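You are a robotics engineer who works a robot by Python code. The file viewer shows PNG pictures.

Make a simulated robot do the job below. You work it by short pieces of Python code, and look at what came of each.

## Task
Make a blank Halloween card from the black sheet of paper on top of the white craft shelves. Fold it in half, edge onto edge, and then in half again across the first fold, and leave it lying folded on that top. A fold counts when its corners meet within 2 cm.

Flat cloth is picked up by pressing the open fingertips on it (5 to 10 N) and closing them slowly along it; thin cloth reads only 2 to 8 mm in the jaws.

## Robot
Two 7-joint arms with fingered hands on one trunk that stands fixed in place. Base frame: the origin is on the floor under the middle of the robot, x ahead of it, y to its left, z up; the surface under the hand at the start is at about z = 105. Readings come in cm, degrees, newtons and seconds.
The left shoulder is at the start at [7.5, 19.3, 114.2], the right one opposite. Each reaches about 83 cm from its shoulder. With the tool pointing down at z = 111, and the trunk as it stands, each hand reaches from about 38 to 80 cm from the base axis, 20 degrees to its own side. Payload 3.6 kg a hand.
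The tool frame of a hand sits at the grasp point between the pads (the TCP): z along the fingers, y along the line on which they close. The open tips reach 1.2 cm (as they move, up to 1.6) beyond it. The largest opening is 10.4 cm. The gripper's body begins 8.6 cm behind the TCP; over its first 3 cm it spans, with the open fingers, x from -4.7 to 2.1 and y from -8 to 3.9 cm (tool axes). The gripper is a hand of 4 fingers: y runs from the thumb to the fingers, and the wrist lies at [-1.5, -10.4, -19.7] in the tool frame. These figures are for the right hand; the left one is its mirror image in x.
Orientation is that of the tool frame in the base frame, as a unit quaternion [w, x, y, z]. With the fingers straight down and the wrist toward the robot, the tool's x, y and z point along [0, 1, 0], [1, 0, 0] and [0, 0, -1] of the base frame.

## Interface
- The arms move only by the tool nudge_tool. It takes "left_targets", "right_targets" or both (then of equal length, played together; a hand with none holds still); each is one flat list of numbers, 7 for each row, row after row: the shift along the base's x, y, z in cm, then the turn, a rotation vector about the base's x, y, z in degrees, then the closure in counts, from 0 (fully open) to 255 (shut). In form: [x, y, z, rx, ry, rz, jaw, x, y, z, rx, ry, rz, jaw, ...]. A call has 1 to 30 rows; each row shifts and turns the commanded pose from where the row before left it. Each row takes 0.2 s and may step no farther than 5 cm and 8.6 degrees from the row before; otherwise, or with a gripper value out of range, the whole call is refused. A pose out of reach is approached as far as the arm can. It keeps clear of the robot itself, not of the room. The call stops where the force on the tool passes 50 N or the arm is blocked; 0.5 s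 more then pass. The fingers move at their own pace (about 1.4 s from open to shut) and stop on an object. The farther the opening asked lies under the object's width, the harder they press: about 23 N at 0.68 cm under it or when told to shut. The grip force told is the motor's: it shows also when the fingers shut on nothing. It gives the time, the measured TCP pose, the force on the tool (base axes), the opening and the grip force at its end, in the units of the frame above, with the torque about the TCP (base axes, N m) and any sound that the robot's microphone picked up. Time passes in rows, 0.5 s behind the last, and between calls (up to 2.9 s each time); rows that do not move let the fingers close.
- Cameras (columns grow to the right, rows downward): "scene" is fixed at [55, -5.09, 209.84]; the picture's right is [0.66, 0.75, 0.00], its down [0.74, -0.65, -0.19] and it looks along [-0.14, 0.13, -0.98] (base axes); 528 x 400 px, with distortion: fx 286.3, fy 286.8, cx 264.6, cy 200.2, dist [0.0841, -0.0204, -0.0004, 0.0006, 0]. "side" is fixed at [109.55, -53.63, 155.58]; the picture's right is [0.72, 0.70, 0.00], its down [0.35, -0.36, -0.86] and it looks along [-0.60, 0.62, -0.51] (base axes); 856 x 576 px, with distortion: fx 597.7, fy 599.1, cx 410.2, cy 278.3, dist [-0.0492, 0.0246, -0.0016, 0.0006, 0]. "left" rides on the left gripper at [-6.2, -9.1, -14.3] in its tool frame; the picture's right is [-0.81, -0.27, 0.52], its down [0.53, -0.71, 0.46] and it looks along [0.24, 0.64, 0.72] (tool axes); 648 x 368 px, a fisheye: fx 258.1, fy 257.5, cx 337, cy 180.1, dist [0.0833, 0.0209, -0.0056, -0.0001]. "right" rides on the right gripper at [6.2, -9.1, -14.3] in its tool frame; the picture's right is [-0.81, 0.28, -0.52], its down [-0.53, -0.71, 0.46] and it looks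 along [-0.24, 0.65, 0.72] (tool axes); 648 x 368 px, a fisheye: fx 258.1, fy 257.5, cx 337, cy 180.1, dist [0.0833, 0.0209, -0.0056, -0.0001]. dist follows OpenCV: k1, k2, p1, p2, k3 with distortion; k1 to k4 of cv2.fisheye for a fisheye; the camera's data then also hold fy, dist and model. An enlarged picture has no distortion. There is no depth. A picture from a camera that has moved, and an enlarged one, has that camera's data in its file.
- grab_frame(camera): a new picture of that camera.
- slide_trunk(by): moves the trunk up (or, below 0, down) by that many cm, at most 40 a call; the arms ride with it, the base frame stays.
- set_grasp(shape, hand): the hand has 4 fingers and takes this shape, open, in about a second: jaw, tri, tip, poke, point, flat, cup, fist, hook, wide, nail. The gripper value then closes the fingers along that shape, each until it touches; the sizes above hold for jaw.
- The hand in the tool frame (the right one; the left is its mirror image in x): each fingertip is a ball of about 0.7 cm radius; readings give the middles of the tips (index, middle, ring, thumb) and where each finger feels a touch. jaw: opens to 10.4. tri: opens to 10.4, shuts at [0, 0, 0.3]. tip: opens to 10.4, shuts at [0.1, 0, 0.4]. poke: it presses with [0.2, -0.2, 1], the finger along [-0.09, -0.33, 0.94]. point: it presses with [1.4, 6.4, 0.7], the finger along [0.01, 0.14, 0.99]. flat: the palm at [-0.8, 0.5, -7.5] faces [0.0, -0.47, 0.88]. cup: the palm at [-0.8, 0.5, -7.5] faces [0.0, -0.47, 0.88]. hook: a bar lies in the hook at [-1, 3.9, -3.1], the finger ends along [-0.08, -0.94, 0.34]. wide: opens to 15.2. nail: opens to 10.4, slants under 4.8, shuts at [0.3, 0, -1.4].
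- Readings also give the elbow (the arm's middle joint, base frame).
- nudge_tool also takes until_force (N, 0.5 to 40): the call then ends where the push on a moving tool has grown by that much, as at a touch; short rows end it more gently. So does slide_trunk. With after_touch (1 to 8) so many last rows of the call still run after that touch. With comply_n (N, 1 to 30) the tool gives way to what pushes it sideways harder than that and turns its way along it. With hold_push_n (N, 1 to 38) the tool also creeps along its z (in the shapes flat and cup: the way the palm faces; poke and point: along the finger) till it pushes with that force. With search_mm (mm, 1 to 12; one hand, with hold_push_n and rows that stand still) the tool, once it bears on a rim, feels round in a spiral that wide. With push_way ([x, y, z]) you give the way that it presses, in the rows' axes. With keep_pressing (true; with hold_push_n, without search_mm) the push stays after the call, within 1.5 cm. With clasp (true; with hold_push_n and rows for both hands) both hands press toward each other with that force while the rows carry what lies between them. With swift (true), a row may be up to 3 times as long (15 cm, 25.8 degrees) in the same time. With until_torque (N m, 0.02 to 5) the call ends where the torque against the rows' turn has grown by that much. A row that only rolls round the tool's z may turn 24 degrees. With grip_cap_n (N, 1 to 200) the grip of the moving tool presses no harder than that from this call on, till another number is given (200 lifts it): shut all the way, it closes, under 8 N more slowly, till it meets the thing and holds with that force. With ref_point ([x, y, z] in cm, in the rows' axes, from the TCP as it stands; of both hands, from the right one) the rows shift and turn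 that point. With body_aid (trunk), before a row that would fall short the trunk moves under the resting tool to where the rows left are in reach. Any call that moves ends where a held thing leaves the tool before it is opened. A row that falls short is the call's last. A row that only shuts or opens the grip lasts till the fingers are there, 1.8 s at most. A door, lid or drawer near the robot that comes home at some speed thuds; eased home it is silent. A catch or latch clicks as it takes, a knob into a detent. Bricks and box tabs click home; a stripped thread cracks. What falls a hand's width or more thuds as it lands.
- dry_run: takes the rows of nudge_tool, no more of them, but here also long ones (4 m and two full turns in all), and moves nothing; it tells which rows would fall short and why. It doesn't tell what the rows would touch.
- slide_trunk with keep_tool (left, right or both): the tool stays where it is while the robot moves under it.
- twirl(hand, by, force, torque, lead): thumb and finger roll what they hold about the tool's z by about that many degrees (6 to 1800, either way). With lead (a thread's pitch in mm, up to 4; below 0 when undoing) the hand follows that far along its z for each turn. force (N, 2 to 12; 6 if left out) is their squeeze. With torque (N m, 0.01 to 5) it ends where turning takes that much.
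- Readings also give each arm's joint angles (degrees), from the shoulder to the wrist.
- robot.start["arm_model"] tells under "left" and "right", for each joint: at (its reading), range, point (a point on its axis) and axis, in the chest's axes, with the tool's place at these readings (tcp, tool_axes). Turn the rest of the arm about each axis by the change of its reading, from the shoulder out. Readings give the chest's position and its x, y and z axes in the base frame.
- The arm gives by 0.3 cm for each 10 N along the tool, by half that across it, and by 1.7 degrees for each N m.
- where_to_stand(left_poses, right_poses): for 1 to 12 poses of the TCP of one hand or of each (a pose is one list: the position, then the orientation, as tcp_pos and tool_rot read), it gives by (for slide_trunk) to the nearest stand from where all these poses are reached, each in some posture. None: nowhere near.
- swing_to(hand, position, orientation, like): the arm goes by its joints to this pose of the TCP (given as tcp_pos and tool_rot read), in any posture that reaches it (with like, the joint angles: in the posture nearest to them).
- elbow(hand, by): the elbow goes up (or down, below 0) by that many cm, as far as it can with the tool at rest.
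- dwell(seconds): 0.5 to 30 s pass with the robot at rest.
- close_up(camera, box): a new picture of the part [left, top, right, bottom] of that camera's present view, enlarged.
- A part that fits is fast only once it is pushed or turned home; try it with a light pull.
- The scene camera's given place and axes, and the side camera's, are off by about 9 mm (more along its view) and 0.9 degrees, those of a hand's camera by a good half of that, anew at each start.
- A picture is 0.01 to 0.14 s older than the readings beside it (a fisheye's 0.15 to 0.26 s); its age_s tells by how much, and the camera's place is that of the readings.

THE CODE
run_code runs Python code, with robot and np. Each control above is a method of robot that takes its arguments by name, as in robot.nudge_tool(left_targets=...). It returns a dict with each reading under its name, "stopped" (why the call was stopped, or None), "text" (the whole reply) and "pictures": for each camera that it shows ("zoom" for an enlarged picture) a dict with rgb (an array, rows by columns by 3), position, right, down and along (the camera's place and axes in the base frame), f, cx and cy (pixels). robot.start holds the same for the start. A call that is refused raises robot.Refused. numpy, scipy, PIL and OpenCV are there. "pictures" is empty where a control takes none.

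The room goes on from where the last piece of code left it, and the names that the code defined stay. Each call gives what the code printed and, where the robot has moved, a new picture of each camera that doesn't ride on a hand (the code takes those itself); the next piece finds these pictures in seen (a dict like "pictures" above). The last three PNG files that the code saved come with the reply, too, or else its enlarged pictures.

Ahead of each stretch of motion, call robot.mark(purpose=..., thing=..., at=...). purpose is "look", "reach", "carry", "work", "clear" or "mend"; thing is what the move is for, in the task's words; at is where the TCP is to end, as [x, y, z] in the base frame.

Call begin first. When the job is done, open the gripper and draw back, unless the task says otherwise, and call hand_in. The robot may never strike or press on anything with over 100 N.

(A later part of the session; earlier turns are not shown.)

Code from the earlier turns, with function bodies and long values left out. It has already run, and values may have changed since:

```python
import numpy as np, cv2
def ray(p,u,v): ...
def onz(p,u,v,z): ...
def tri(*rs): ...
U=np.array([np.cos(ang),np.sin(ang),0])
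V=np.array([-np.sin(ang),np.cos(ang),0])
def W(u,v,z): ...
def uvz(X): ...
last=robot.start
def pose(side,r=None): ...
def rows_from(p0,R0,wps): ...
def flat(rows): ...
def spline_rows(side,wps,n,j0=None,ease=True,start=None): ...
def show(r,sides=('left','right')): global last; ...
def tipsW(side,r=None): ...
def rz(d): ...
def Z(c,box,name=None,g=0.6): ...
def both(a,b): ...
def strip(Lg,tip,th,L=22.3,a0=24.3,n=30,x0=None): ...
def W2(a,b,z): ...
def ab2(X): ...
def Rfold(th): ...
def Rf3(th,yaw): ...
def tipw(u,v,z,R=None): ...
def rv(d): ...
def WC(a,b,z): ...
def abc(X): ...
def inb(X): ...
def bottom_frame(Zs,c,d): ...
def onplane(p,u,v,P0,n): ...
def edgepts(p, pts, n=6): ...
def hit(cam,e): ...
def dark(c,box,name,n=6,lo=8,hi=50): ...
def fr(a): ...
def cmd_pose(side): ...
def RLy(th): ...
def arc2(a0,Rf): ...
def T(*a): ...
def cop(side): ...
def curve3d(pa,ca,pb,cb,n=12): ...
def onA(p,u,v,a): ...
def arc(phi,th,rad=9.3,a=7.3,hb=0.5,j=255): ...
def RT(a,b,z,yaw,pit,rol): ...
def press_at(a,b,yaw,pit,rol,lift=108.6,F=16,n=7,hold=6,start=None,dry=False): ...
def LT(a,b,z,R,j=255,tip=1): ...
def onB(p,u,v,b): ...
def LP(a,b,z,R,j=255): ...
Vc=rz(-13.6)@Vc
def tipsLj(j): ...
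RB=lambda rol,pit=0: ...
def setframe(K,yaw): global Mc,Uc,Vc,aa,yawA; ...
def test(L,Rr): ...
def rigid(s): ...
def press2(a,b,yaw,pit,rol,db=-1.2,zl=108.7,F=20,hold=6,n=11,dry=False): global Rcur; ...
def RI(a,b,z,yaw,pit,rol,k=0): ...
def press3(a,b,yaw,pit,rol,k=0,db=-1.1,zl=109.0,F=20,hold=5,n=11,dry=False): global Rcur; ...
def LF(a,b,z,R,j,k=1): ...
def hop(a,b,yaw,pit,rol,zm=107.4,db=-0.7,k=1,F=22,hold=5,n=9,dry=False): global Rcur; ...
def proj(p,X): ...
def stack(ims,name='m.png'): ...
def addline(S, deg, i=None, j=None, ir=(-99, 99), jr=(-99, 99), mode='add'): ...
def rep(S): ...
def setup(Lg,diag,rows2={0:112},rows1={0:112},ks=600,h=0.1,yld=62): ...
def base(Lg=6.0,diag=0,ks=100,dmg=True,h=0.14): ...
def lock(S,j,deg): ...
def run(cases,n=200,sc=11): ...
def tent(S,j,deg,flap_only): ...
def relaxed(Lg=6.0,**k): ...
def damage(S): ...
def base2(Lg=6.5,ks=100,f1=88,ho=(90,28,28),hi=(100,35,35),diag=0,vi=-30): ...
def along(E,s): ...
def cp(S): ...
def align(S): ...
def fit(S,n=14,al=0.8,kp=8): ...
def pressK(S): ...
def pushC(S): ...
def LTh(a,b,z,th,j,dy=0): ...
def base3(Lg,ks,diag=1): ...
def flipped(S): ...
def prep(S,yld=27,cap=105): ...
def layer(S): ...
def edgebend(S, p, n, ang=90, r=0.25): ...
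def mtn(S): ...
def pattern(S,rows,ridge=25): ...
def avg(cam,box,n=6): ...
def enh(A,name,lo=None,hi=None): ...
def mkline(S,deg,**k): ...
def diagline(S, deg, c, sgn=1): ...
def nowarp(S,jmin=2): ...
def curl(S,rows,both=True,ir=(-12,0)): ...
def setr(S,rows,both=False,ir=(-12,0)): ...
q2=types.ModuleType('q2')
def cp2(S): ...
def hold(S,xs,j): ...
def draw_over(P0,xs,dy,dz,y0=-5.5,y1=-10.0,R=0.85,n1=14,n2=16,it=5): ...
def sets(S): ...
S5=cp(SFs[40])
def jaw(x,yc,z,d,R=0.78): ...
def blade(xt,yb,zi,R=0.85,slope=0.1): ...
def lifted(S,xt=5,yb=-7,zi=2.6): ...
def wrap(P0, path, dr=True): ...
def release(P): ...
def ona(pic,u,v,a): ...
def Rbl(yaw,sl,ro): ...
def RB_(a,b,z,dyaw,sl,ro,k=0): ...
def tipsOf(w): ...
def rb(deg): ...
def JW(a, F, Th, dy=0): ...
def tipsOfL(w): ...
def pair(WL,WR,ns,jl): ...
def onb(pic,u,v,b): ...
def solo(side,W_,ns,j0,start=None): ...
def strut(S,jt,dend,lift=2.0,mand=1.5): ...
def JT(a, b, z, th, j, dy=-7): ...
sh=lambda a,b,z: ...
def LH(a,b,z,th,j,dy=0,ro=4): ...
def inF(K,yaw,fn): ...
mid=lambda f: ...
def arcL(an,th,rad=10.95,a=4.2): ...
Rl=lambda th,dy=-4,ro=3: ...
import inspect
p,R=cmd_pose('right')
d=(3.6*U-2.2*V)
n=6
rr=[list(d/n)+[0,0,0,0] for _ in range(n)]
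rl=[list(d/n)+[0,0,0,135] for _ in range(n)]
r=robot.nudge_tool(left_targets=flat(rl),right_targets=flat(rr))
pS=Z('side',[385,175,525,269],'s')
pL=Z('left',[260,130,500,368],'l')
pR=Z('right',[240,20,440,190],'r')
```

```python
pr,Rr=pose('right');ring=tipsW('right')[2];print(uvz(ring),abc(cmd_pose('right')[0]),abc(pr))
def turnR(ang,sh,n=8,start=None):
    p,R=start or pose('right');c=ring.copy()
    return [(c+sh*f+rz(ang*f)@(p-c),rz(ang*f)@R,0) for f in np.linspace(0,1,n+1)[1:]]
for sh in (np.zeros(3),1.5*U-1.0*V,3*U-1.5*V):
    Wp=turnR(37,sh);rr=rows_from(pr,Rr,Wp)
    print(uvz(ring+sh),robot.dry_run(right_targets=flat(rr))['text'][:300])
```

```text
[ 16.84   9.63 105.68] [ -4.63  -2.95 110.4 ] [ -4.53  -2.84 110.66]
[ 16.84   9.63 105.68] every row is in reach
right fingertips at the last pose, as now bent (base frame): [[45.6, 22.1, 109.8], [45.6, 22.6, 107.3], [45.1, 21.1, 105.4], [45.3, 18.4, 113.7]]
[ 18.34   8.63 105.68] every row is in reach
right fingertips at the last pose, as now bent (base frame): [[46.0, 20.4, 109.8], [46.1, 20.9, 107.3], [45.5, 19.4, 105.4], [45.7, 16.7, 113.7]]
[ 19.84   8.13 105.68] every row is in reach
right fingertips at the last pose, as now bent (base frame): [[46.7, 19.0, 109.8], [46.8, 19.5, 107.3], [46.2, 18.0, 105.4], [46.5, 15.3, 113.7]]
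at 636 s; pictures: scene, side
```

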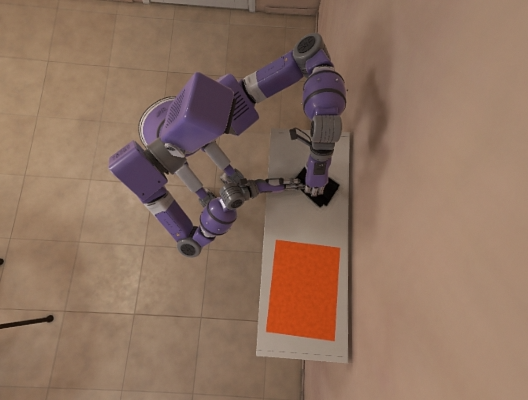

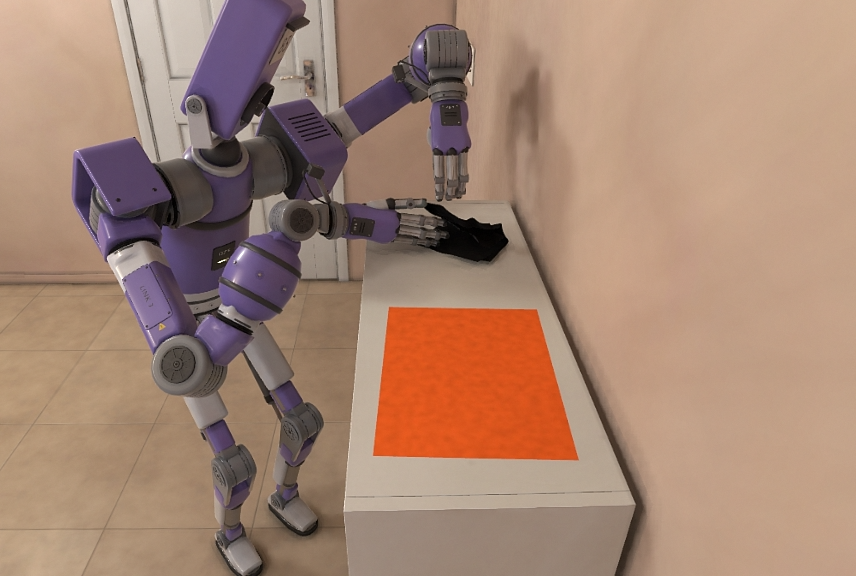

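```python
def chain(side,Ws,start=None):
    p,R=start or cmd_pose(side);return rows_from(p,R,Ws)
for Kuv,yaw in (((9.0,5.8),48),((10.5,4.8),48),((12,4.3),48),((12,4.3),54)):
    K=W(Kuv[0],Kuv[1],0)
    WL=inF(K,yaw,lambda:[JW(6,(-1.2,9),(7,10)),JW(6,(-1.2,0.6),(7,1.6)),JW(2.5,(-7.5,10),(-1.5,10)),JW(2.5,(-6.8,4.0),(-2.3,4.2)),JW(10.5,(-6.8,4.0),(-2.3,4.2))])
    WR=inF(K,yaw,lambda:[RB_(5,-4.7,110.1,0,15,90),RB_(-2,-4.7,110.6,0,15,90)])
    print(Kuv,yaw,'L',robot.dry_run(left_targets=flat(chain('left',WL)))['text'][:160].replace('\n',' '))
    print('    R',robot.dry_run(right_targets=flat(chain('right',WR)))['text'][:200].replace('\n',' '))
    print('    wrist v',[uvz(w[0]+w[1]@np.array([1.5,-10.4,-19.7])).round(1).tolist() for w in WL[-1:]])
```

```text
(9.0, 5.8) 48 L every row is in reach left fingertips at the last pose, as now bent (base frame): [[49.5, 26.4, 108.8], [50.6, 27.7, 108.8], [51.7, 28.9, 109.2], [45.2, 31.3, 1
    R every row is in reach right fingertips at the last pose, as now bent (base frame): [[39.2, 19.2, 110.6], [39.5, 19.5, 108.1], [38.1, 18.6, 106.3], [36.8, 16.3, 114.6]]
    wrist v [[3.9, 18.3, 129.5]]
(10.5, 4.8) 48 L every row is in reach left fingertips at the last pose, as now bent (base frame): [[49.9, 24.7, 108.8], [51.1, 25.9, 108.8], [52.1, 27.1, 109.2], [45.6, 29.5, 1
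    R right hand would fall short: row 2 (row 2: joint 4 at its end (1 is at the shoulder); short by 0.7 cm and 0.0 degrees; the last pose is in reach with the trunk moved by 5.0 cm; with body_aid the robot
    wrist v [[5.4, 17.3, 129.5]]
(12, 4.3) 48 L every row is in reach left fingertips at the last pose, as now bent (base frame): [[50.7, 23.3, 108.8], [51.8, 24.6, 108.8], [52.9, 25.7, 109.2], [46.3, 28.2, 1
    R right hand would fall short: row 2 (row 2: joint 4 at its end (1 is at the shoulder); short by 0.8 cm and 0.0 degrees; the last pose is in reach with the trunk moved by 5.0 cm; with body_aid the robot
    wrist v [[6.9, 16.8, 129.5]]
(12, 4.3) 54 L every row is in reach left fingertips at the last pose, as now bent (base frame): [[50.3, 24.6, 108.8], [51.3, 26.0, 108.8], [52.3, 27.3, 109.2], [45.5, 29.0, 1
    R every row is in reach right fingertips at the last pose, as now bent (base frame): [[40.9, 16.3, 110.6], [41.1, 16.7, 108.1], [39.9, 15.7, 106.3], [38.8, 13.2, 114.6]]
    wrist v [[5.7, 16.2, 129.5]]
at 636 s; pictures: scene, side
```

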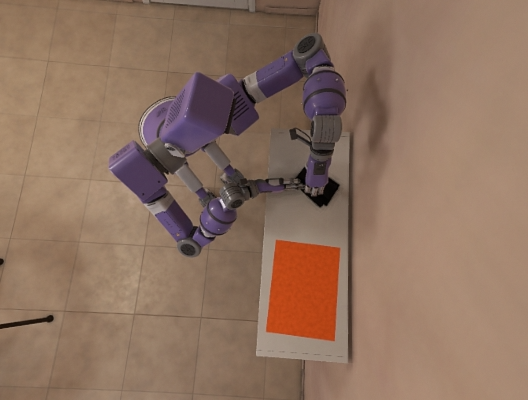

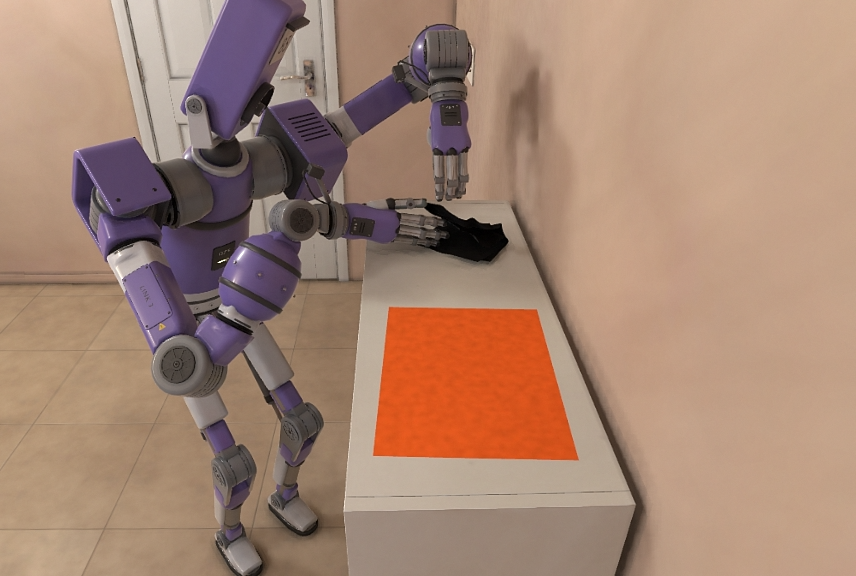

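```python
Wp=turnR(42,1.0*U,n=12);rr=rows_from(pr,Rr,Wp)
Kp=W(10.3,5.3,0)
wl=inF(Kp,53,lambda:JW(6,(-1.2,11),(6.5,11.8)))
rl=spline_rows('left',[wl],12,j0=135,start=cmd_pose('left'))
print(robot.dry_run(left_targets=flat(rl),right_targets=flat(rr))['text'][:100],wl[2])
robot.mark(purpose='mend',thing='folded black card',at=[float(x) for x in Wp[-1][0]])
r=robot.nudge_tool(left_targets=flat(rl),right_targets=flat(rr));show(r)
setframe(Kp,53);print(abc(tipsW('right')).round(1),abc(tipsW('left')).round(1))
pS=Z('side',[385,180,525,274],'s');pL=Z('left',[260,60,560,368],'l');pR=Z('right',[240,20,440,190],'r')
```

```text
every row is in reach
left fingertips at the last pose, as now bent (base frame): [[41.4, 27.0, 115. 101.96452329210439
t 638.9 stopped None
left tcp uvz [  7.03  11.52 116.69] F [-0.5, 0.1, -0.2] T [0.0, 0.0, 0.01] gap 6.06 grip 0.1 q [5.0, 102.9, 64.3, 112.1, 117.1, -87.9, 1.9] elbow [-25.8    8.02 122.07]
   tips [[10.78, 11.33, 115.91], [10.67, 12.97, 115.98], [10.62, 14.63, 116.32], [3.1, 11.15, 116.77]]
right tcp uvz [ 17.64   0.47 110.67] F [0.6, -0.2, 2.7] T [0.23, -0.22, 0.12] gap 0.01 grip 0.0 q [90.2, 12.0, -45.6, 89.8, -64.1, 72.7, -134.4] elbow [ 40.37 -29.91 100.4 ]
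   tips [[17.6, 10.42, 110.13], [17.29, 10.84, 107.6], [18.64, 9.76, 105.64], [20.22, 7.72, 113.95]]
  | left joints allow a turn about the tool's z of: [100.0, -140.0]
  | right joints allow a turn about the tool's z of: [100.0, -40.0]
  | chest position: [5.74, 0.01, 114.93]
[[  4.4  -7.8 110.1]
 [  4.8  -7.5 107.6]
 [  3.6  -8.7 105.6]
 [  1.4 -10.1 114. ]] [[  6.   -1.1 115.9]
 [  7.6  -1.1 116. ]
 [  9.3  -1.2 116.3]
 [  6.5   6.6 116.8]]
at 639 s; pictures: scene, side, s.png, l.png, r.png
```

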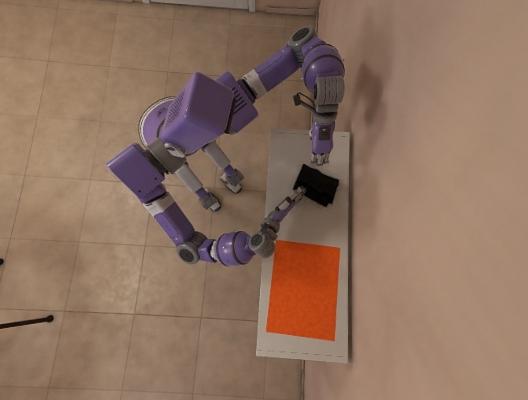

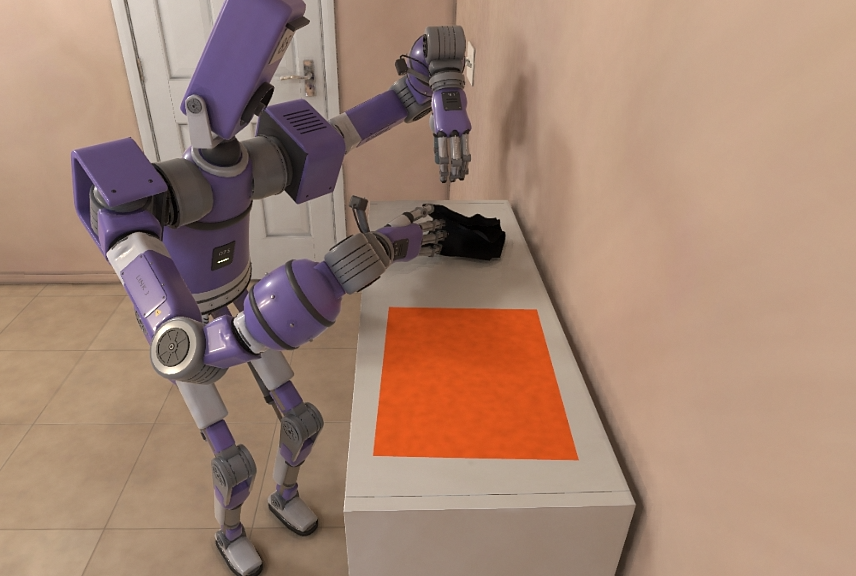

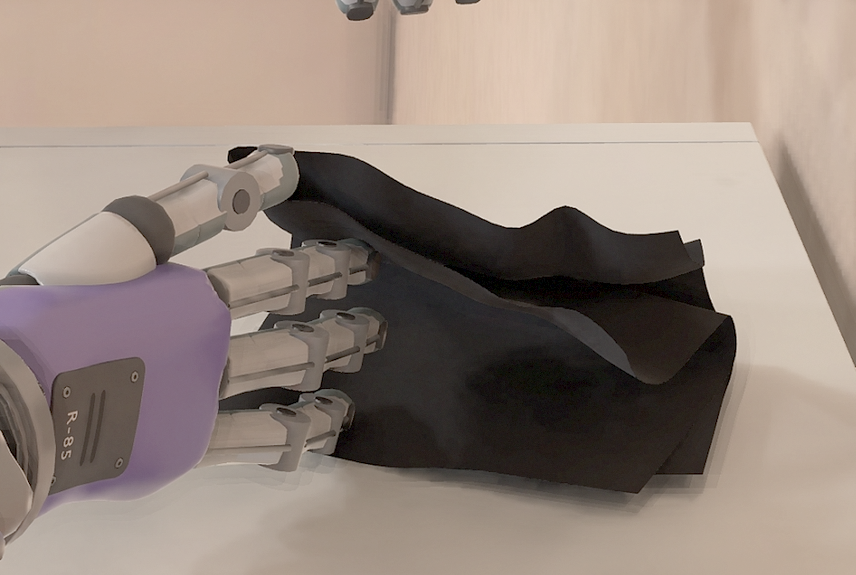

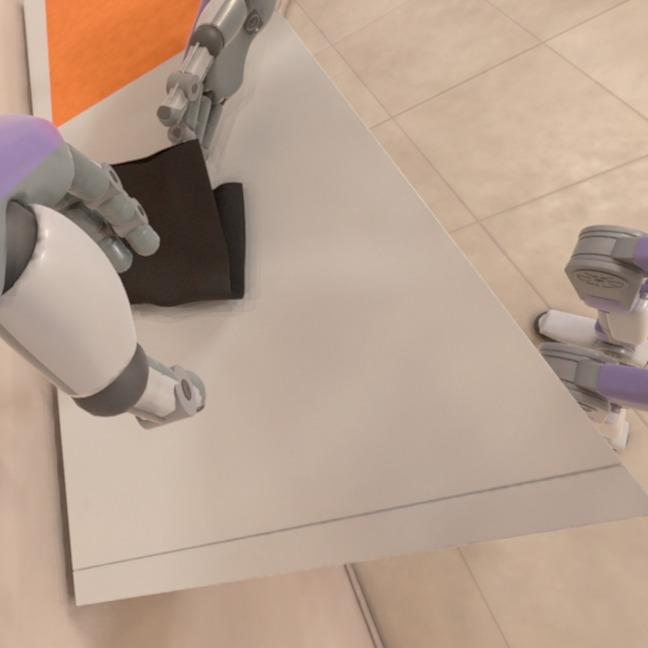

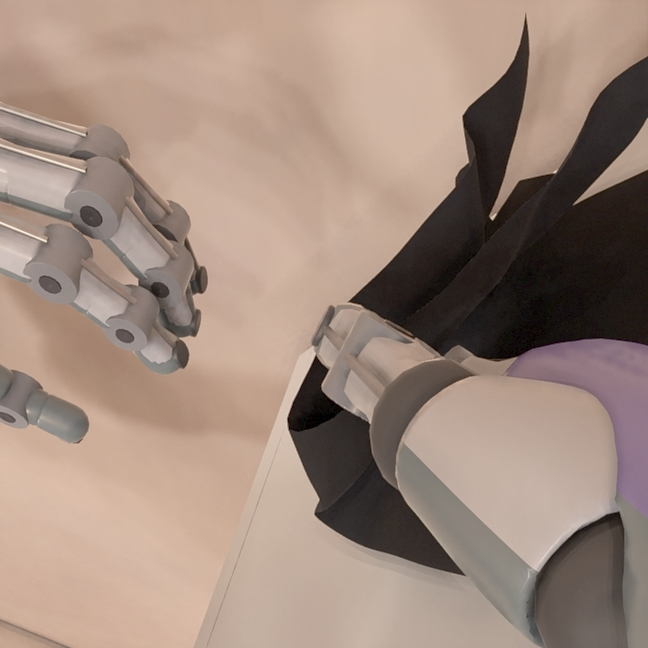

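```python
pL=Z('left',[290,100,410,230],'l');pR=Z('right',[240,10,480,190],'r');pC=Z('scene',[280,150,360,210],'c')
```

```text
at 639 s; pictures: l.png, r.png, c.png
```

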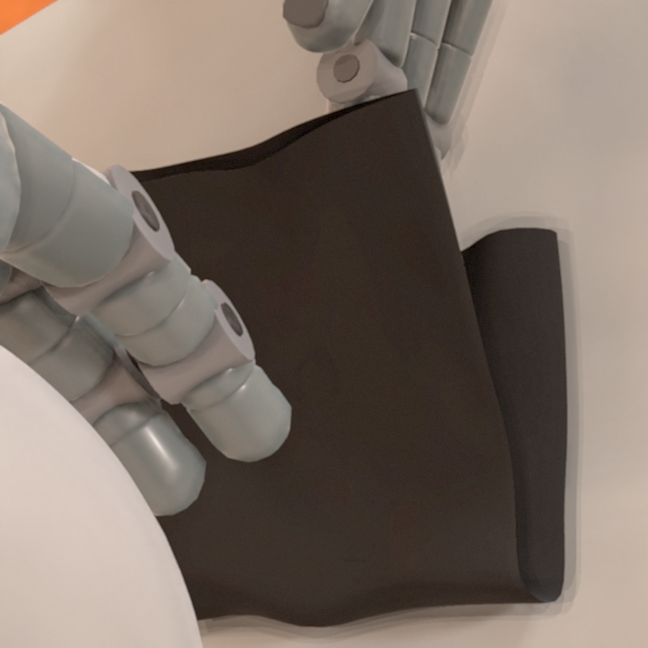

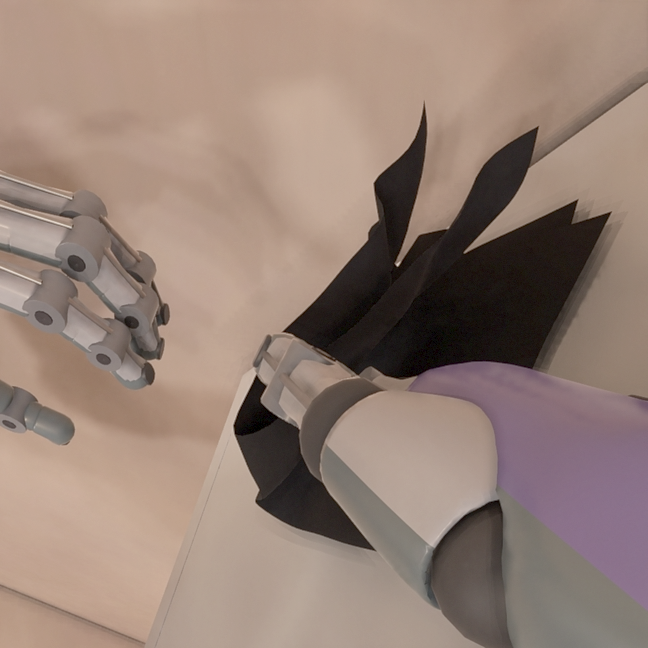

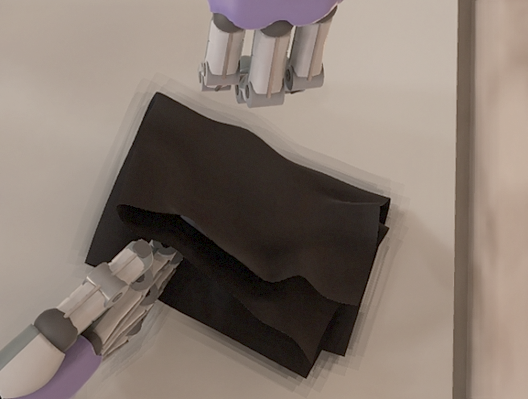

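```python
def TX(*a):
    X,e=tri(*[ray(p,u,v) for p,u,v in a]);return X,np.round(e,2)
P_={}
P_['M2']=TX((pS,229,150),(pL,415,90),(pR,235,429),(pC,118,209))
P_['K']=TX((pL,558,598),(pR,257,501),(pC,157,92))
P_['M1']=TX((pL,556,232),(pC,86,263))
P_['A']=TX((pS,637,492),(pR,611,212),(pC,307,377))
P_['D']=TX((pS,703,473),(pR,578,200),(pC,344,356))
P_['C']=TX((pS,701,240),(pR,425,103),(pC,359,306))
P_['B']=TX((pS,655,383),(pR,538,127),(pC,311,365))
P_['Hout']=TX((pS,679,231),(pC,390,198))
for k,(X,e) in P_.items(): print(k,abc(X).round(1),uvz(X).round(1),e)
for px in [(157,92),(200,112),(247,130),(285,158),(340,180),(390,198)]: print(abc(onz(pC,*px,106.5)).round(1))
```

```text
M2 [  0.7  -7.3 113.6] [ 17.5   6.7 113.6] [0.11 0.28 0.16 0.14]
K [  4.2   0.6 107.3] [  9.2   9.5 107.3] [0.56 0.4  0.17]
M1 [ -0.3  -8.3 105.1] [ 18.6   5.8 105.1] [0.13 0.13]
A [ 11.1 -15.8 106. ] [ 25.   17.9 106. ] [0.08 0.15 0.12]
D [ 13.3 -14.8 105.9] [ 23.7  20.  105.9] [0.07 0.13 0.08]
C [ 12.9 -13.2 112.6] [ 22.2  19.5 112.6] [0.2  0.07 0.19]
B [ 11.  -15.8 109.8] [ 24.9  17.8 109.8] [0.4  0.33 0.4 ]
Hout [ 15.2  -7.  110. ] [ 15.7  21.1 110. ] [0.58 0.58]
[  4.5   0.8 106.5]
[  6.8  -0.5 106.5]
[  9.3  -1.8 106.5]
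[ 11.2  -3.5 106.5]
[ 14.1  -5.  106.5]
[ 16.7  -6.2 106.5]
at 639 s; pictures: none, as the robot has not moved
```

```python
K0=WC(4.3,0.6,0);setframe(K0,25.5);print(uvz(K0))
for k,(X,e) in P_.items(): print(k,abc(X).round(1))
print(abc(tipsW('right')).round(1))
for ro in (110,120,130):
    WR=inF(Kp,53,lambda:[RB_(3.9,-7,105.9,15,15,ro,2),RB_(3.9,-4.7,105.7,0,15,ro,2),RB_(3.9,-4.4,105.7,0,15,90,2)])
    print(ro,inF(Kp,53,lambda:tipsOf(WR[1])),robot.dry_run(right_targets=flat(chain('right',WR)))['text'][:300].replace('\n',' '))
    w=WR[1];print('   wrist',(w[0]+w[1]@np.array([-1.5,-10.4,-19.7])).round(1),'cam',(w[0]+w[1]@np.array([6.2,-9.1,-14.3])).round(1))
for a0 in (4.5,6):
  for dy in (0,8):
    w=JW(a0,(-1.2,0.6),(4.8,1.4),dy);print(a0,dy,tipsOfL(w),'wrist',uvz(w[0]+w[1]@np.array([1.5,-10.4,-19.7])).round(1),robot.dry_run(left_targets=flat(chain('left',[w])))['text'][:60])
```

```text
[9.28 9.52 0.  ]
M2 [  0.5  -8.7 113.6]
K [ -0.1   0.  107.3]
M1 [  0.  -10.  105.1]
A [ 13.6 -11.5 106. ]
D [ 15.1  -9.5 105.9]
C [ 14.1  -8.3 112.6]
B [ 13.5 -11.5 109.8]
Hout [ 13.1  -1.7 110. ]
[[  3.9  -7.4 110.1]
 [  4.2  -6.9 107.6]
 [  3.7  -8.6 105.6]
 [  2.4 -10.8 114. ]]
110 [[4.8, -6.2, 109.6], [5.4, -5.5, 107.2], [3.9, -4.7, 105.7], [1.1, -7.4, 114.2]] every row is in reach right fingertips at the last pose, as now bent (base frame): [[44.1, 23.8, 109.9], [44.4, 24.1, 107.4], [43.5, 22.7, 105.5], [42.1, 20.7, 113.9]]
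   wrist [ 33.5  -1.  111.8] cam [ 35.9   4.4 119.2]
120 [[4.7, -6.9, 109.3], [5.3, -5.9, 107.1], [3.9, -4.7, 105.7], [1.0, -8.7, 113.7]] every row is in reach right fingertips at the last pose, as now bent (base frame): [[44.1, 23.8, 109.9], [44.4, 24.1, 107.4], [43.5, 22.7, 105.5], [42.1, 20.7, 113.9]]
   wrist [ 33.2  -1.1 110.8] cam [ 36.9   3.4 118.3]
130 [[4.6, -7.5, 108.9], [5.3, -6.1, 106.8], [3.9, -4.7, 105.7], [0.8, -9.8, 112.9]] every row is in reach right fingertips at the last pose, as now bent (base frame): [[44.1, 23.8, 109.9], [44.4, 24.1, 107.4], [43.5, 22.7, 105.5], [42.1, 20.7, 113.9]]
   wrist [ 32.7  -1.1 109.8] cam [ 37.6   2.5 117.1]
4.5 0 [[4.5, -1.2, 105.6], [6.2, -1.2, 105.5], [7.9, -1.3, 105.9], [5.1, 4.8, 106.5]] wrist [  3.   19.1 127.2] every row is in reach
left fingertips at the last pose, as n
4.5 8 [[4.5, -1.2, 105.6], [6.2, -1.0, 105.5], [7.9, -0.9, 105.9], [4.3, 4.8, 106.5]] wrist [  2.3  17.8 127.2] every row is in reach
left fingertips at the last pose, as n
6 0 [[6.0, -1.2, 105.6], [7.7, -1.2, 105.5], [9.4, -1.3, 105.9], [6.6, 4.8, 106.5]] wrist [  3.5  20.5 127.2] every row is in reach
left fingertips at the last pose, as n
6 8 [[6.0, -1.2, 105.6], [7.7, -1.0, 105.5], [9.4, -0.9, 105.9], [5.8, 4.8, 106.5]] wrist [  2.8  19.2 127.2] every row is in reach
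left fingertips at the last pose, as n
at 639 s; pictures: scene, side
```

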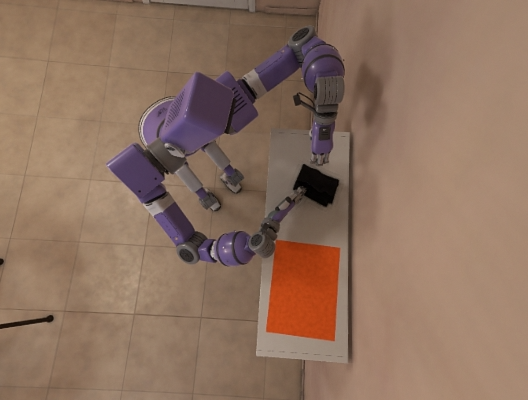

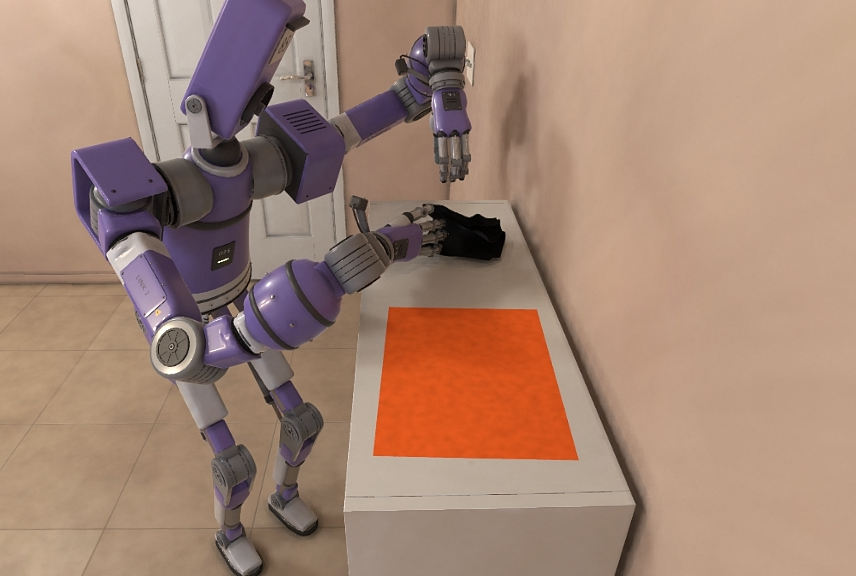

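```python
w1=JW(5.0,(-1.5,4.5),(4.5,5.2),3);w2=JW(5.0,(-1.6,1.6),(4.4,2.3),3)
print(tipsOfL(w2))
rl=spline_rows('left',[w1,w2],10,j0=102,start=cmd_pose('left'))
print(robot.dry_run(left_targets=flat(rl))['text'][:60]);jl=int(round(w2[2]))
robot.mark(purpose='mend',thing='folded black card',at=[float(x) for x in w2[0]-[0,0,1]])
r=robot.nudge_tool(left_targets=flat(rl));show(r,('left',))
pS=Z('side',[385,180,525,274],'s');pL=Z('left',[280,100,480,300],'l');pR=Z('right',[240,10,480,190],'r')
```

```text
[[5.0, -1.6, 106.6], [6.7, -1.5, 106.5], [8.4, -1.6, 106.9], [5.3, 4.4, 107.4]]
every row is in reach
left fingertips at the last pose, as n
t 641.6 stopped None
left tcp uvz [ 10.26  15.22 107.45] F [1.0, -3.3, 4.7] T [-0.14, -0.11, -0.01] gap 4.68 grip 0.1 q [-9.8, 105.1, 58.0, 105.2, 122.6, -77.0, -33.2] elbow [-23.49   9.68 121.06]
   tips [[12.94, 13.67, 106.73], [13.53, 15.21, 106.72], [14.09, 16.75, 107.07], [7.44, 16.18, 107.55]]
  | left joints allow a turn about the tool's z of: [120.0, -190.0]
  | chest position: [5.76, 0.0, 114.93]
at 643 s; pictures: scene, side, s.png, l.png, r.png
```

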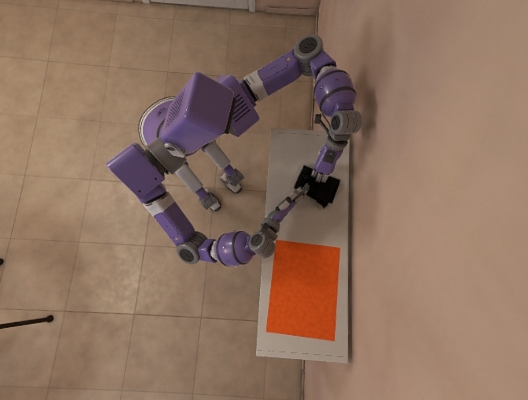

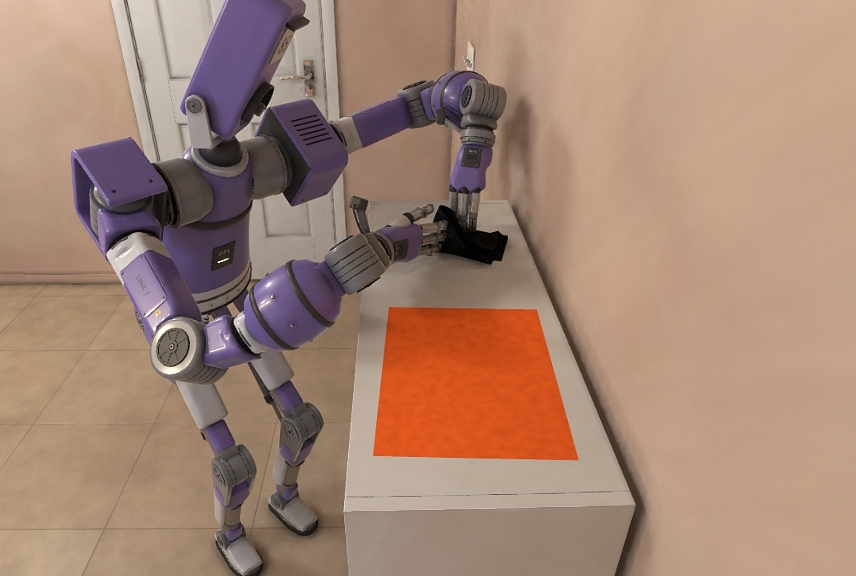

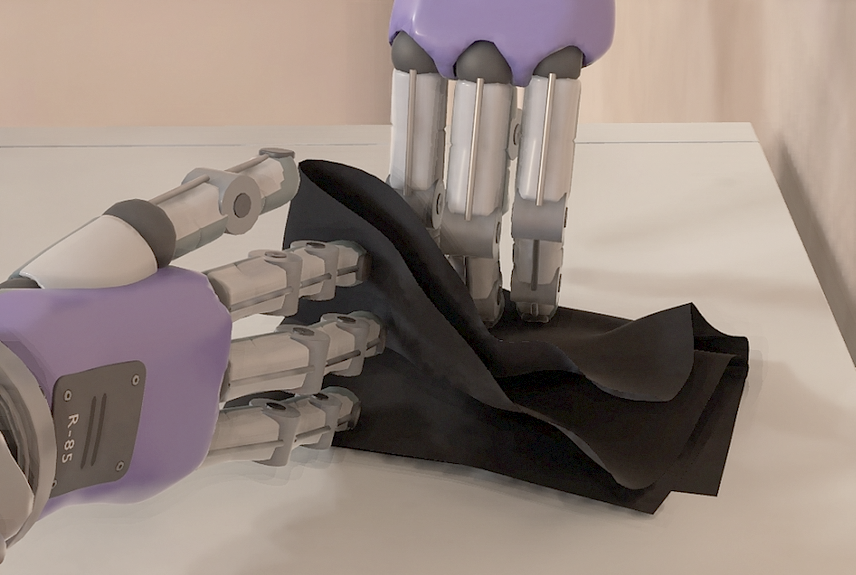

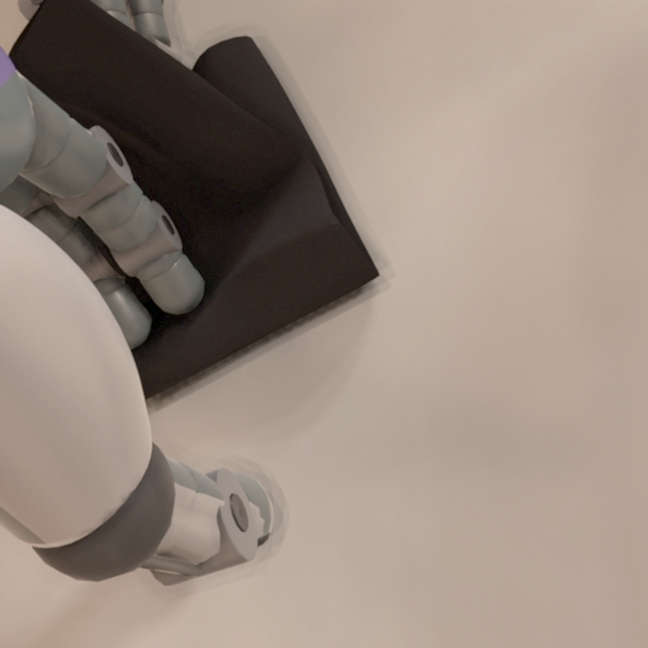

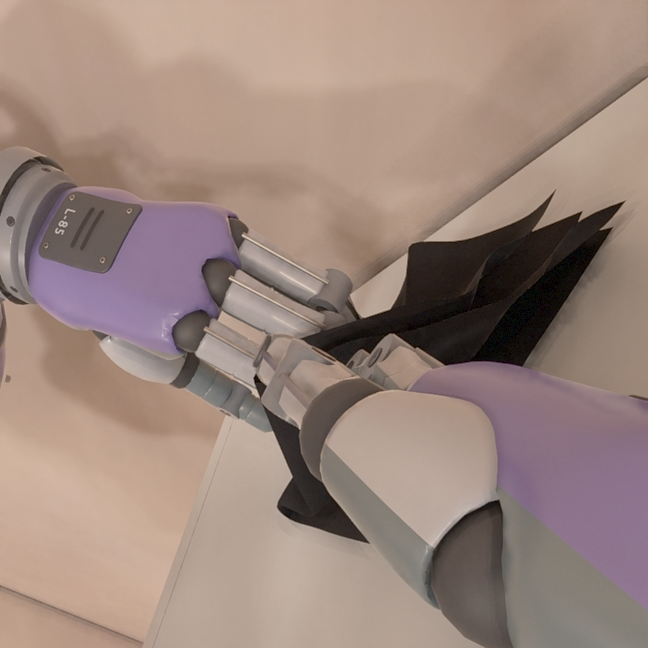

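```python
show(robot.dwell(seconds=0.5)) if False else None
print(last['right_contact_force'])
print('K',T((pL,379,274),(pR,278,506)),[abc(onz(pL,*px,105.8)).round(1).tolist() for px in ((379,274),(260,338),(147,398))])
print('M2',T((pS,302,161),(pL,48,-8)),'M1',abc(onz(pL,250,37,105.2)).round(1))
print('A',T((pS,652,513),(pR,612,229)),'D',T((pS,717,496),(pR,625,201)),'B',T((pS,650,487),(pR,581,213)),'C',T((pS,690,392),(pR,556,191)),'Hout',T((pS,692,303),(pR,411,243)))
print(abc(tipsW('right')).round(1),abc(tipsW('left')).round(1))
pC=Z('scene',[280,150,360,210],'c');pL2=Z('left',[250,40,420,210],'l')
```

```text
[-0.2, 0.9, 2.8]
K ([0.4, 0.5, 106.1], [0.35, 0.35]) [[0.1, 0.4, 105.8], [3.5, 0.4, 105.8], [7.0, 0.3, 105.8]]
M2 ([2.6, -6.7, 112.8], [0.5, 0.5]) M1 [  0.   -9.4 105.2]
A ([13.9, -11.0, 105.1], [0.08, 0.08]) D ([15.5, -10.6, 105.3], [0.52, 0.52]) B ([13.8, -10.6, 106.0], [0.2, 0.2]) C ([14.3, -9.6, 107.8], [0.66, 0.66]) Hout ([13.4, -3.6, 108.3], [0.11, 0.11])
[[  4.   -7.3 110. ]
 [  4.3  -6.9 107.6]
 [  4.3  -8.5 105.8]
 [  2.5 -10.8 113.9]] [[  5.2  -1.9 106.7]
 [  6.9  -1.8 106.7]
 [  8.5  -1.8 107.1]
 [  5.5   4.2 107.5]]
at 643 s; pictures: c.png, l.png
```

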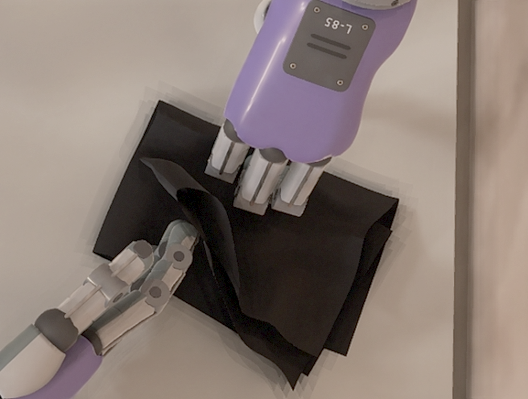

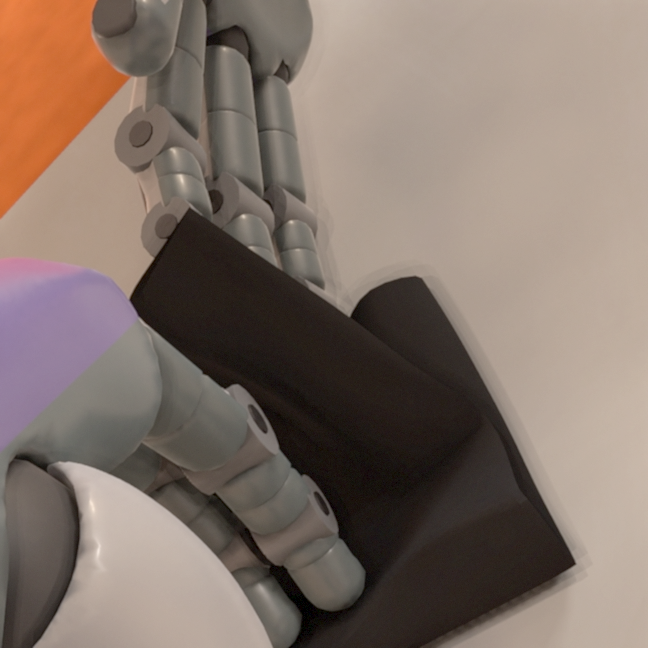

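```python
w=RB_(4.3,-9.2,109.7,42,17,120,0);print(tipsOf(w))
w0=(pose('right')[0]+[0,0,0.45]-0.3*Vc,pose('right')[1],0)
rr=spline_rows('right',[w0,w],8,start=cmd_pose('right'))
rl=[[0,0,0.015,0,0,0,jl] for _ in rr]
print(robot.dry_run(left_targets=flat(rl),right_targets=flat(rr))['text'][:60])
robot.mark(purpose='mend',thing='folded black card',at=[float(x) for x in w[0]])
r=robot.nudge_tool(left_targets=flat(rl),right_targets=flat(rr));show(r);print(abc(tipsW('right')).round(1))
pS=Z('side',[385,180,525,274],'s');pL=Z('left',[250,40,480,270],'l');pC=Z('scene',[280,150,360,210],'c')
```

```text
[[4.3, -9.2, 109.7], [4.0, -8.1, 107.4], [2.1, -8.2, 106.1], [2.8, -12.9, 114.2]]
every row is in reach
left fingertips at the last pose, as n
t 644.7 stopped None
left tcp uvz [ 10.1   15.1  107.35] F [-0.6, 0.2, 0.6] T [-0.02, -0.08, 0.01] gap 4.52 grip 0.1 q [-9.6, 105.2, 57.9, 105.2, 122.4, -77.3, -32.8] elbow [-23.49   9.68 121.06]
   tips [[12.68, 13.52, 106.67], [13.15, 15.2, 106.58], [13.78, 16.74, 106.99], [7.28, 16.06, 107.47]]
right tcp uvz [ 15.97   2.25 114.01] F [0.4, 0.0, -0.4] T [-0.04, -0.01, -0.02] gap 0.01 grip 0.1 q [85.7, 23.8, -53.5, 117.2, -91.2, 36.2, -73.5] elbow [ 42.5  -36.19  98.4 ]
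   tips [[19.7, 10.38, 109.56], [18.44, 10.46, 107.4], [17.65, 8.55, 106.16], [22.46, 7.48, 113.2]]
  | left joints allow a turn about the tool's z of: [120.0, -190.0]
  | right joints allow a turn about the tool's z of: [360.0, -30.0]
  | chest position: [5.79, 0.02, 114.88]
[[  4.7  -9.4 109.6]
 [  4.3  -8.2 107.4]
 [  2.2  -8.1 106.2]
 [  3.  -13.  113.2]]
at 645 s; pictures: scene, side, s.png, l.png, c.png
```

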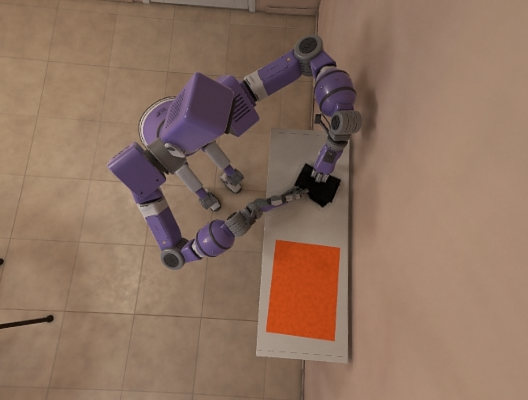

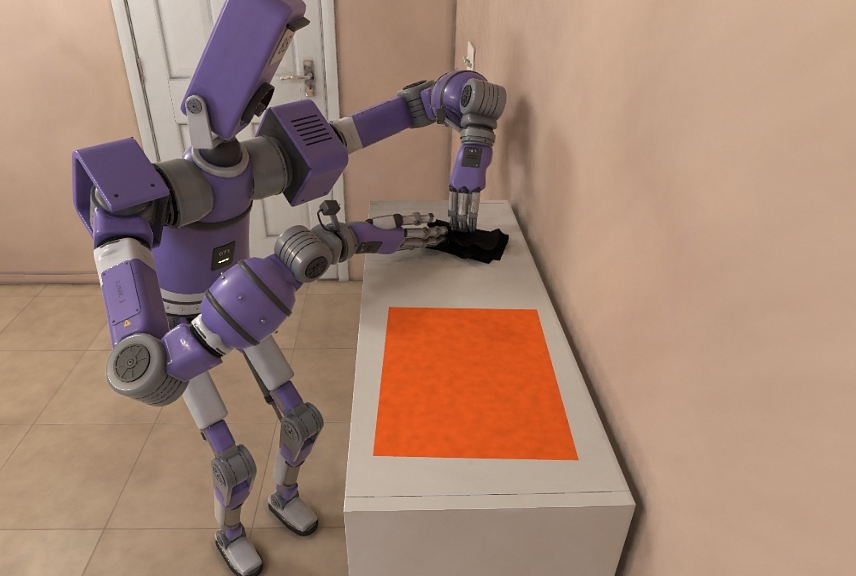

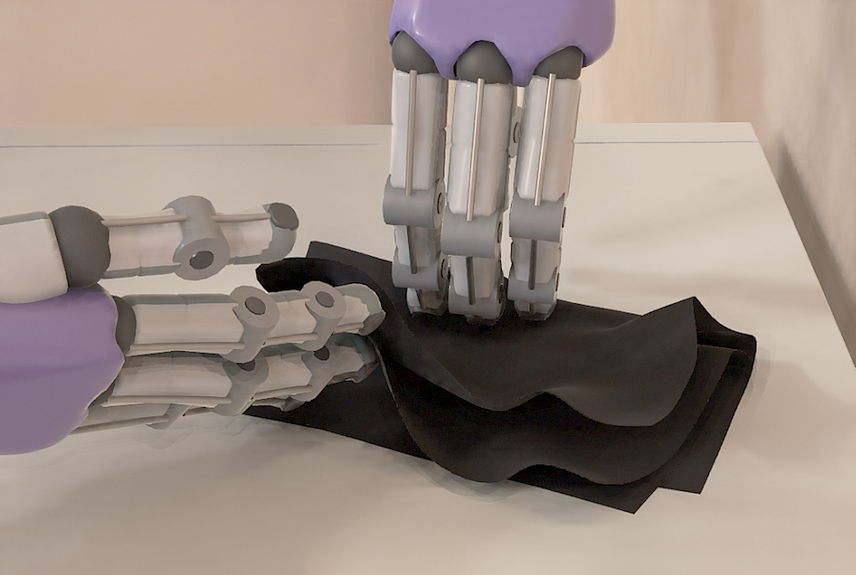

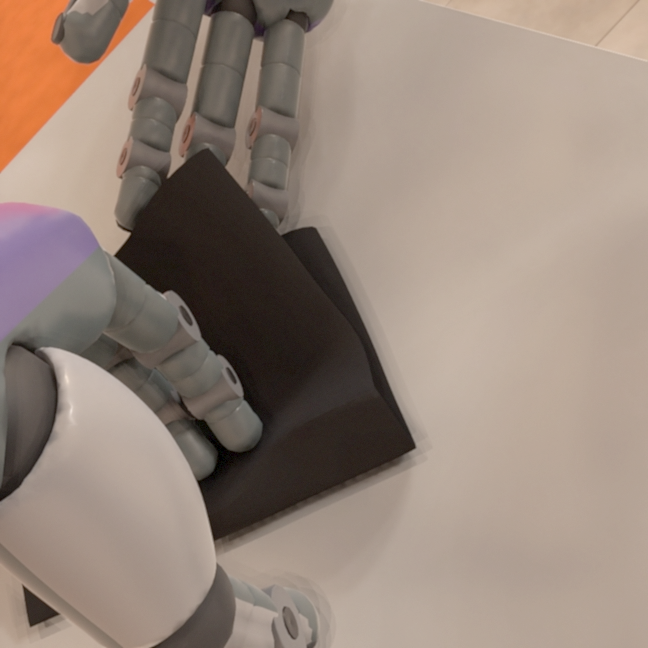

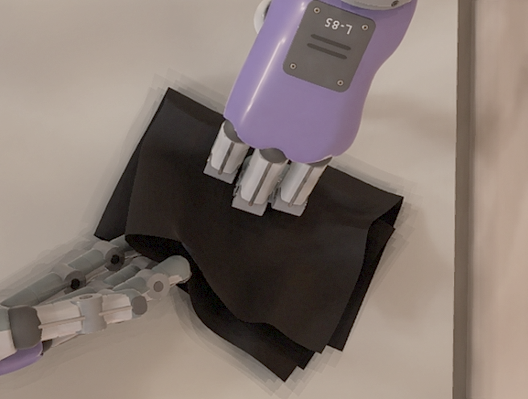

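```python
pR=Z('right',[240,10,480,190],'r')
print('M2',T((pS,257,268),(pL,207,149),(pC,127,237)))
print('K',T((pS,312,241),(pL,415,447),(pC,168,88)))
print('M1',T((pL,315,227),(pC,94,234)),abc(onz(pL,315,227,105.2)).round(1))
print('A',T((pS,634,513),(pC,324,352)),'D',T((pS,699,492),(pC,341,351)),'Hfar',T((pS,756,337),(pC,403,197)))
for px in [(207,149),(245,192),(283,236),(318,283),(357,333),(374,385),(415,447)]: print(ona(pL,*px,1.0),ona(pL,*px,0.4))
```

```text
M2 ([1.4, -9.0, 110.2], [0.03, 0.17, 0.18])
K ([0.4, 1.2, 106.2], [0.25, 0.27, 0.37])
M1 ([-0.1, -8.3, 105.3], [0.09, 0.09]) [ -0.2  -8.4 105.2]
A ([13.7, -9.5, 104.4], [0.53, 0.53]) D ([14.9, -9.0, 105.0], [0.01, 0.01]) Hfar ([14.9, 0.3, 105.7], [0.01, 0.01])
[1.0, -6.8, 111.8] [0.4, -2.0, 115.3]
[1.0, -8.0, 108.8] [0.4, -2.7, 113.3]
[1.0, -9.4, 104.7] [0.4, -3.7, 110.5]
[1.0, -9.7, 100.9] [0.4, -3.9, 107.9]
[1.0, -10.7, 94.3] [0.4, -4.6, 103.5]
[1.0, -4.1, 100.4] [0.4, -0.1, 107.6]
[1.0, -2.4, 97.1] [0.4, 1.1, 105.3]
at 645 s; pictures: r.png
```

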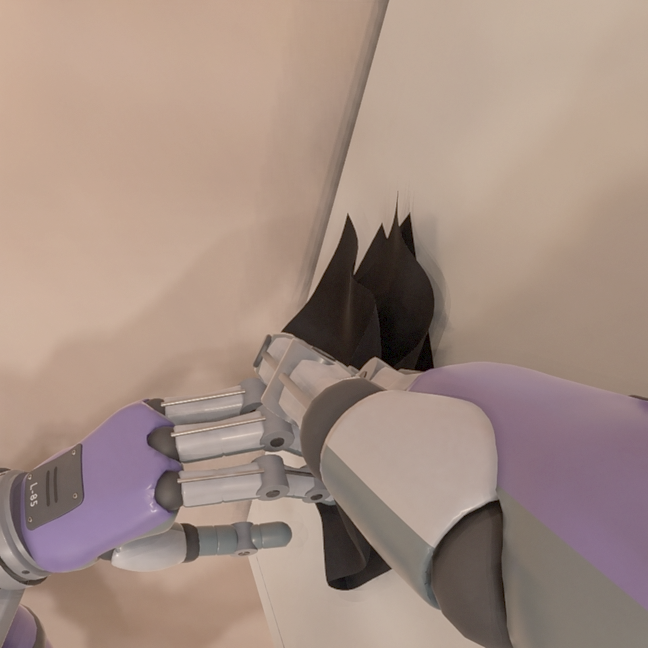

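```python
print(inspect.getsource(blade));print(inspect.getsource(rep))
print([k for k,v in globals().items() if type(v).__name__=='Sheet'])
print({k:(v if np.isscalar(v) else getattr(v,'shape',type(v).__name__)) for k,v in S5.__dict__.items()})
print([k for k in dir(q2) if not k.startswith('__')],[k for k in dir(q2.Sheet) if not k.startswith('__')])
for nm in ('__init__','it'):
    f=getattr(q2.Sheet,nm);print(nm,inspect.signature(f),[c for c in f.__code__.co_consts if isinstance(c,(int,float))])
import os;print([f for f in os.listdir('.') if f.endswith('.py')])
```

```text
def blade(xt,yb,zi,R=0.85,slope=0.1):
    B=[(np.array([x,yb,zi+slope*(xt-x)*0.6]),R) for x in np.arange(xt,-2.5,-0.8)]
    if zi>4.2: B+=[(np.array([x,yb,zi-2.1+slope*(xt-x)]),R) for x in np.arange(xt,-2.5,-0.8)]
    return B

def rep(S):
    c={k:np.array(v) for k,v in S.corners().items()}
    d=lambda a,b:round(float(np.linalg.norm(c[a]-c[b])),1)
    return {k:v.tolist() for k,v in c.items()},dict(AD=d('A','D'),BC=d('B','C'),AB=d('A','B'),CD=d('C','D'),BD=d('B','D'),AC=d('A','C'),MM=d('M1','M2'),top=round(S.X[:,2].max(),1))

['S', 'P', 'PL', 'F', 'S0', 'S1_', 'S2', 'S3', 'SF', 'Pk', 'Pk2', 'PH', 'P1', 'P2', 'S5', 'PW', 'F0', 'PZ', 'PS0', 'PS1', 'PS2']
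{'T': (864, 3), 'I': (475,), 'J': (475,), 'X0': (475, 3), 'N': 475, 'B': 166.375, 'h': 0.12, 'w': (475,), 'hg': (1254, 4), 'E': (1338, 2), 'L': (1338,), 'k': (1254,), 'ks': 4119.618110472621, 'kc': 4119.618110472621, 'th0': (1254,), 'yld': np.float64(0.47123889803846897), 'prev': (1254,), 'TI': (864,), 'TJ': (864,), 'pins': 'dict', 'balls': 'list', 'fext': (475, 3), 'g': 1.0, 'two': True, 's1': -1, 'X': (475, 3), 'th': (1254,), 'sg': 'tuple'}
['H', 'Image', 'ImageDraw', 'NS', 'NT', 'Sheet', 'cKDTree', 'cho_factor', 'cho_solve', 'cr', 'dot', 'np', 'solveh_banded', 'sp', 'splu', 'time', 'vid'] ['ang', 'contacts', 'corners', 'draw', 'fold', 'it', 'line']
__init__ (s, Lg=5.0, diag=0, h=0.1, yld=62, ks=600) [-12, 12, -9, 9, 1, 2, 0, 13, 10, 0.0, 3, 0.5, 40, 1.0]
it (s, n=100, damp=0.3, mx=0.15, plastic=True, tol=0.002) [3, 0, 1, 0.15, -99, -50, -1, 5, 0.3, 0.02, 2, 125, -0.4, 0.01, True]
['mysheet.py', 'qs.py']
at 645 s; pictures: none, as the robot has not moved
```

```python
w1=RB_(3.6,-8.6,109.3,34,17,127,0);w2=RB_(3.8,-7.2,109.3,24,17,127,0);print(tipsOf(w1),tipsOf(w2))
rr=spline_rows('right',[w1,w2],9,start=cmd_pose('right'))
print(robot.dry_run(right_targets=flat(rr))['text'][:160])
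for w in (w1,w2): print(uvz(w[0]+w[1]@np.array([-1.5,-10.4,-19.7])).round(1),[uvz(w[0]+w[1]@np.array(c)).round(1).tolist() for c in ([-4.7,3.9,-8.6],[-4.7,3.9,-11.6],[-4.7,-8,-11.6],[-4.7,-2,-15])])
```

```text
[[3.6, -8.6, 109.3], [3.3, -7.2, 107.2], [1.4, -6.9, 106.0], [1.8, -12.4, 113.6]] [[3.8, -7.2, 109.3], [3.8, -5.8, 107.2], [1.9, -5.1, 106.0], [1.3, -10.6, 113.6]]
every row is in reach
right fingertips at the last pose, as now bent (base frame): [[46.2, 21.4, 109.1], [45.5, 22.7, 107.0], [43.4, 22.7, 106.0], [45.2, 17.4, 
[ 27.4 -15.2 111.2] [[19.5, 0.3, 105.4], [22.0, -1.0, 104.2], [19.5, -10.8, 110.5], [23.5, -7.4, 106.1]]
[ 21.7 -15.7 111.2] [[16.7, 1.0, 105.4], [18.8, -0.7, 104.2], [14.7, -10.0, 110.5], [19.3, -7.3, 106.1]]
at 645 s; pictures: scene, side
```

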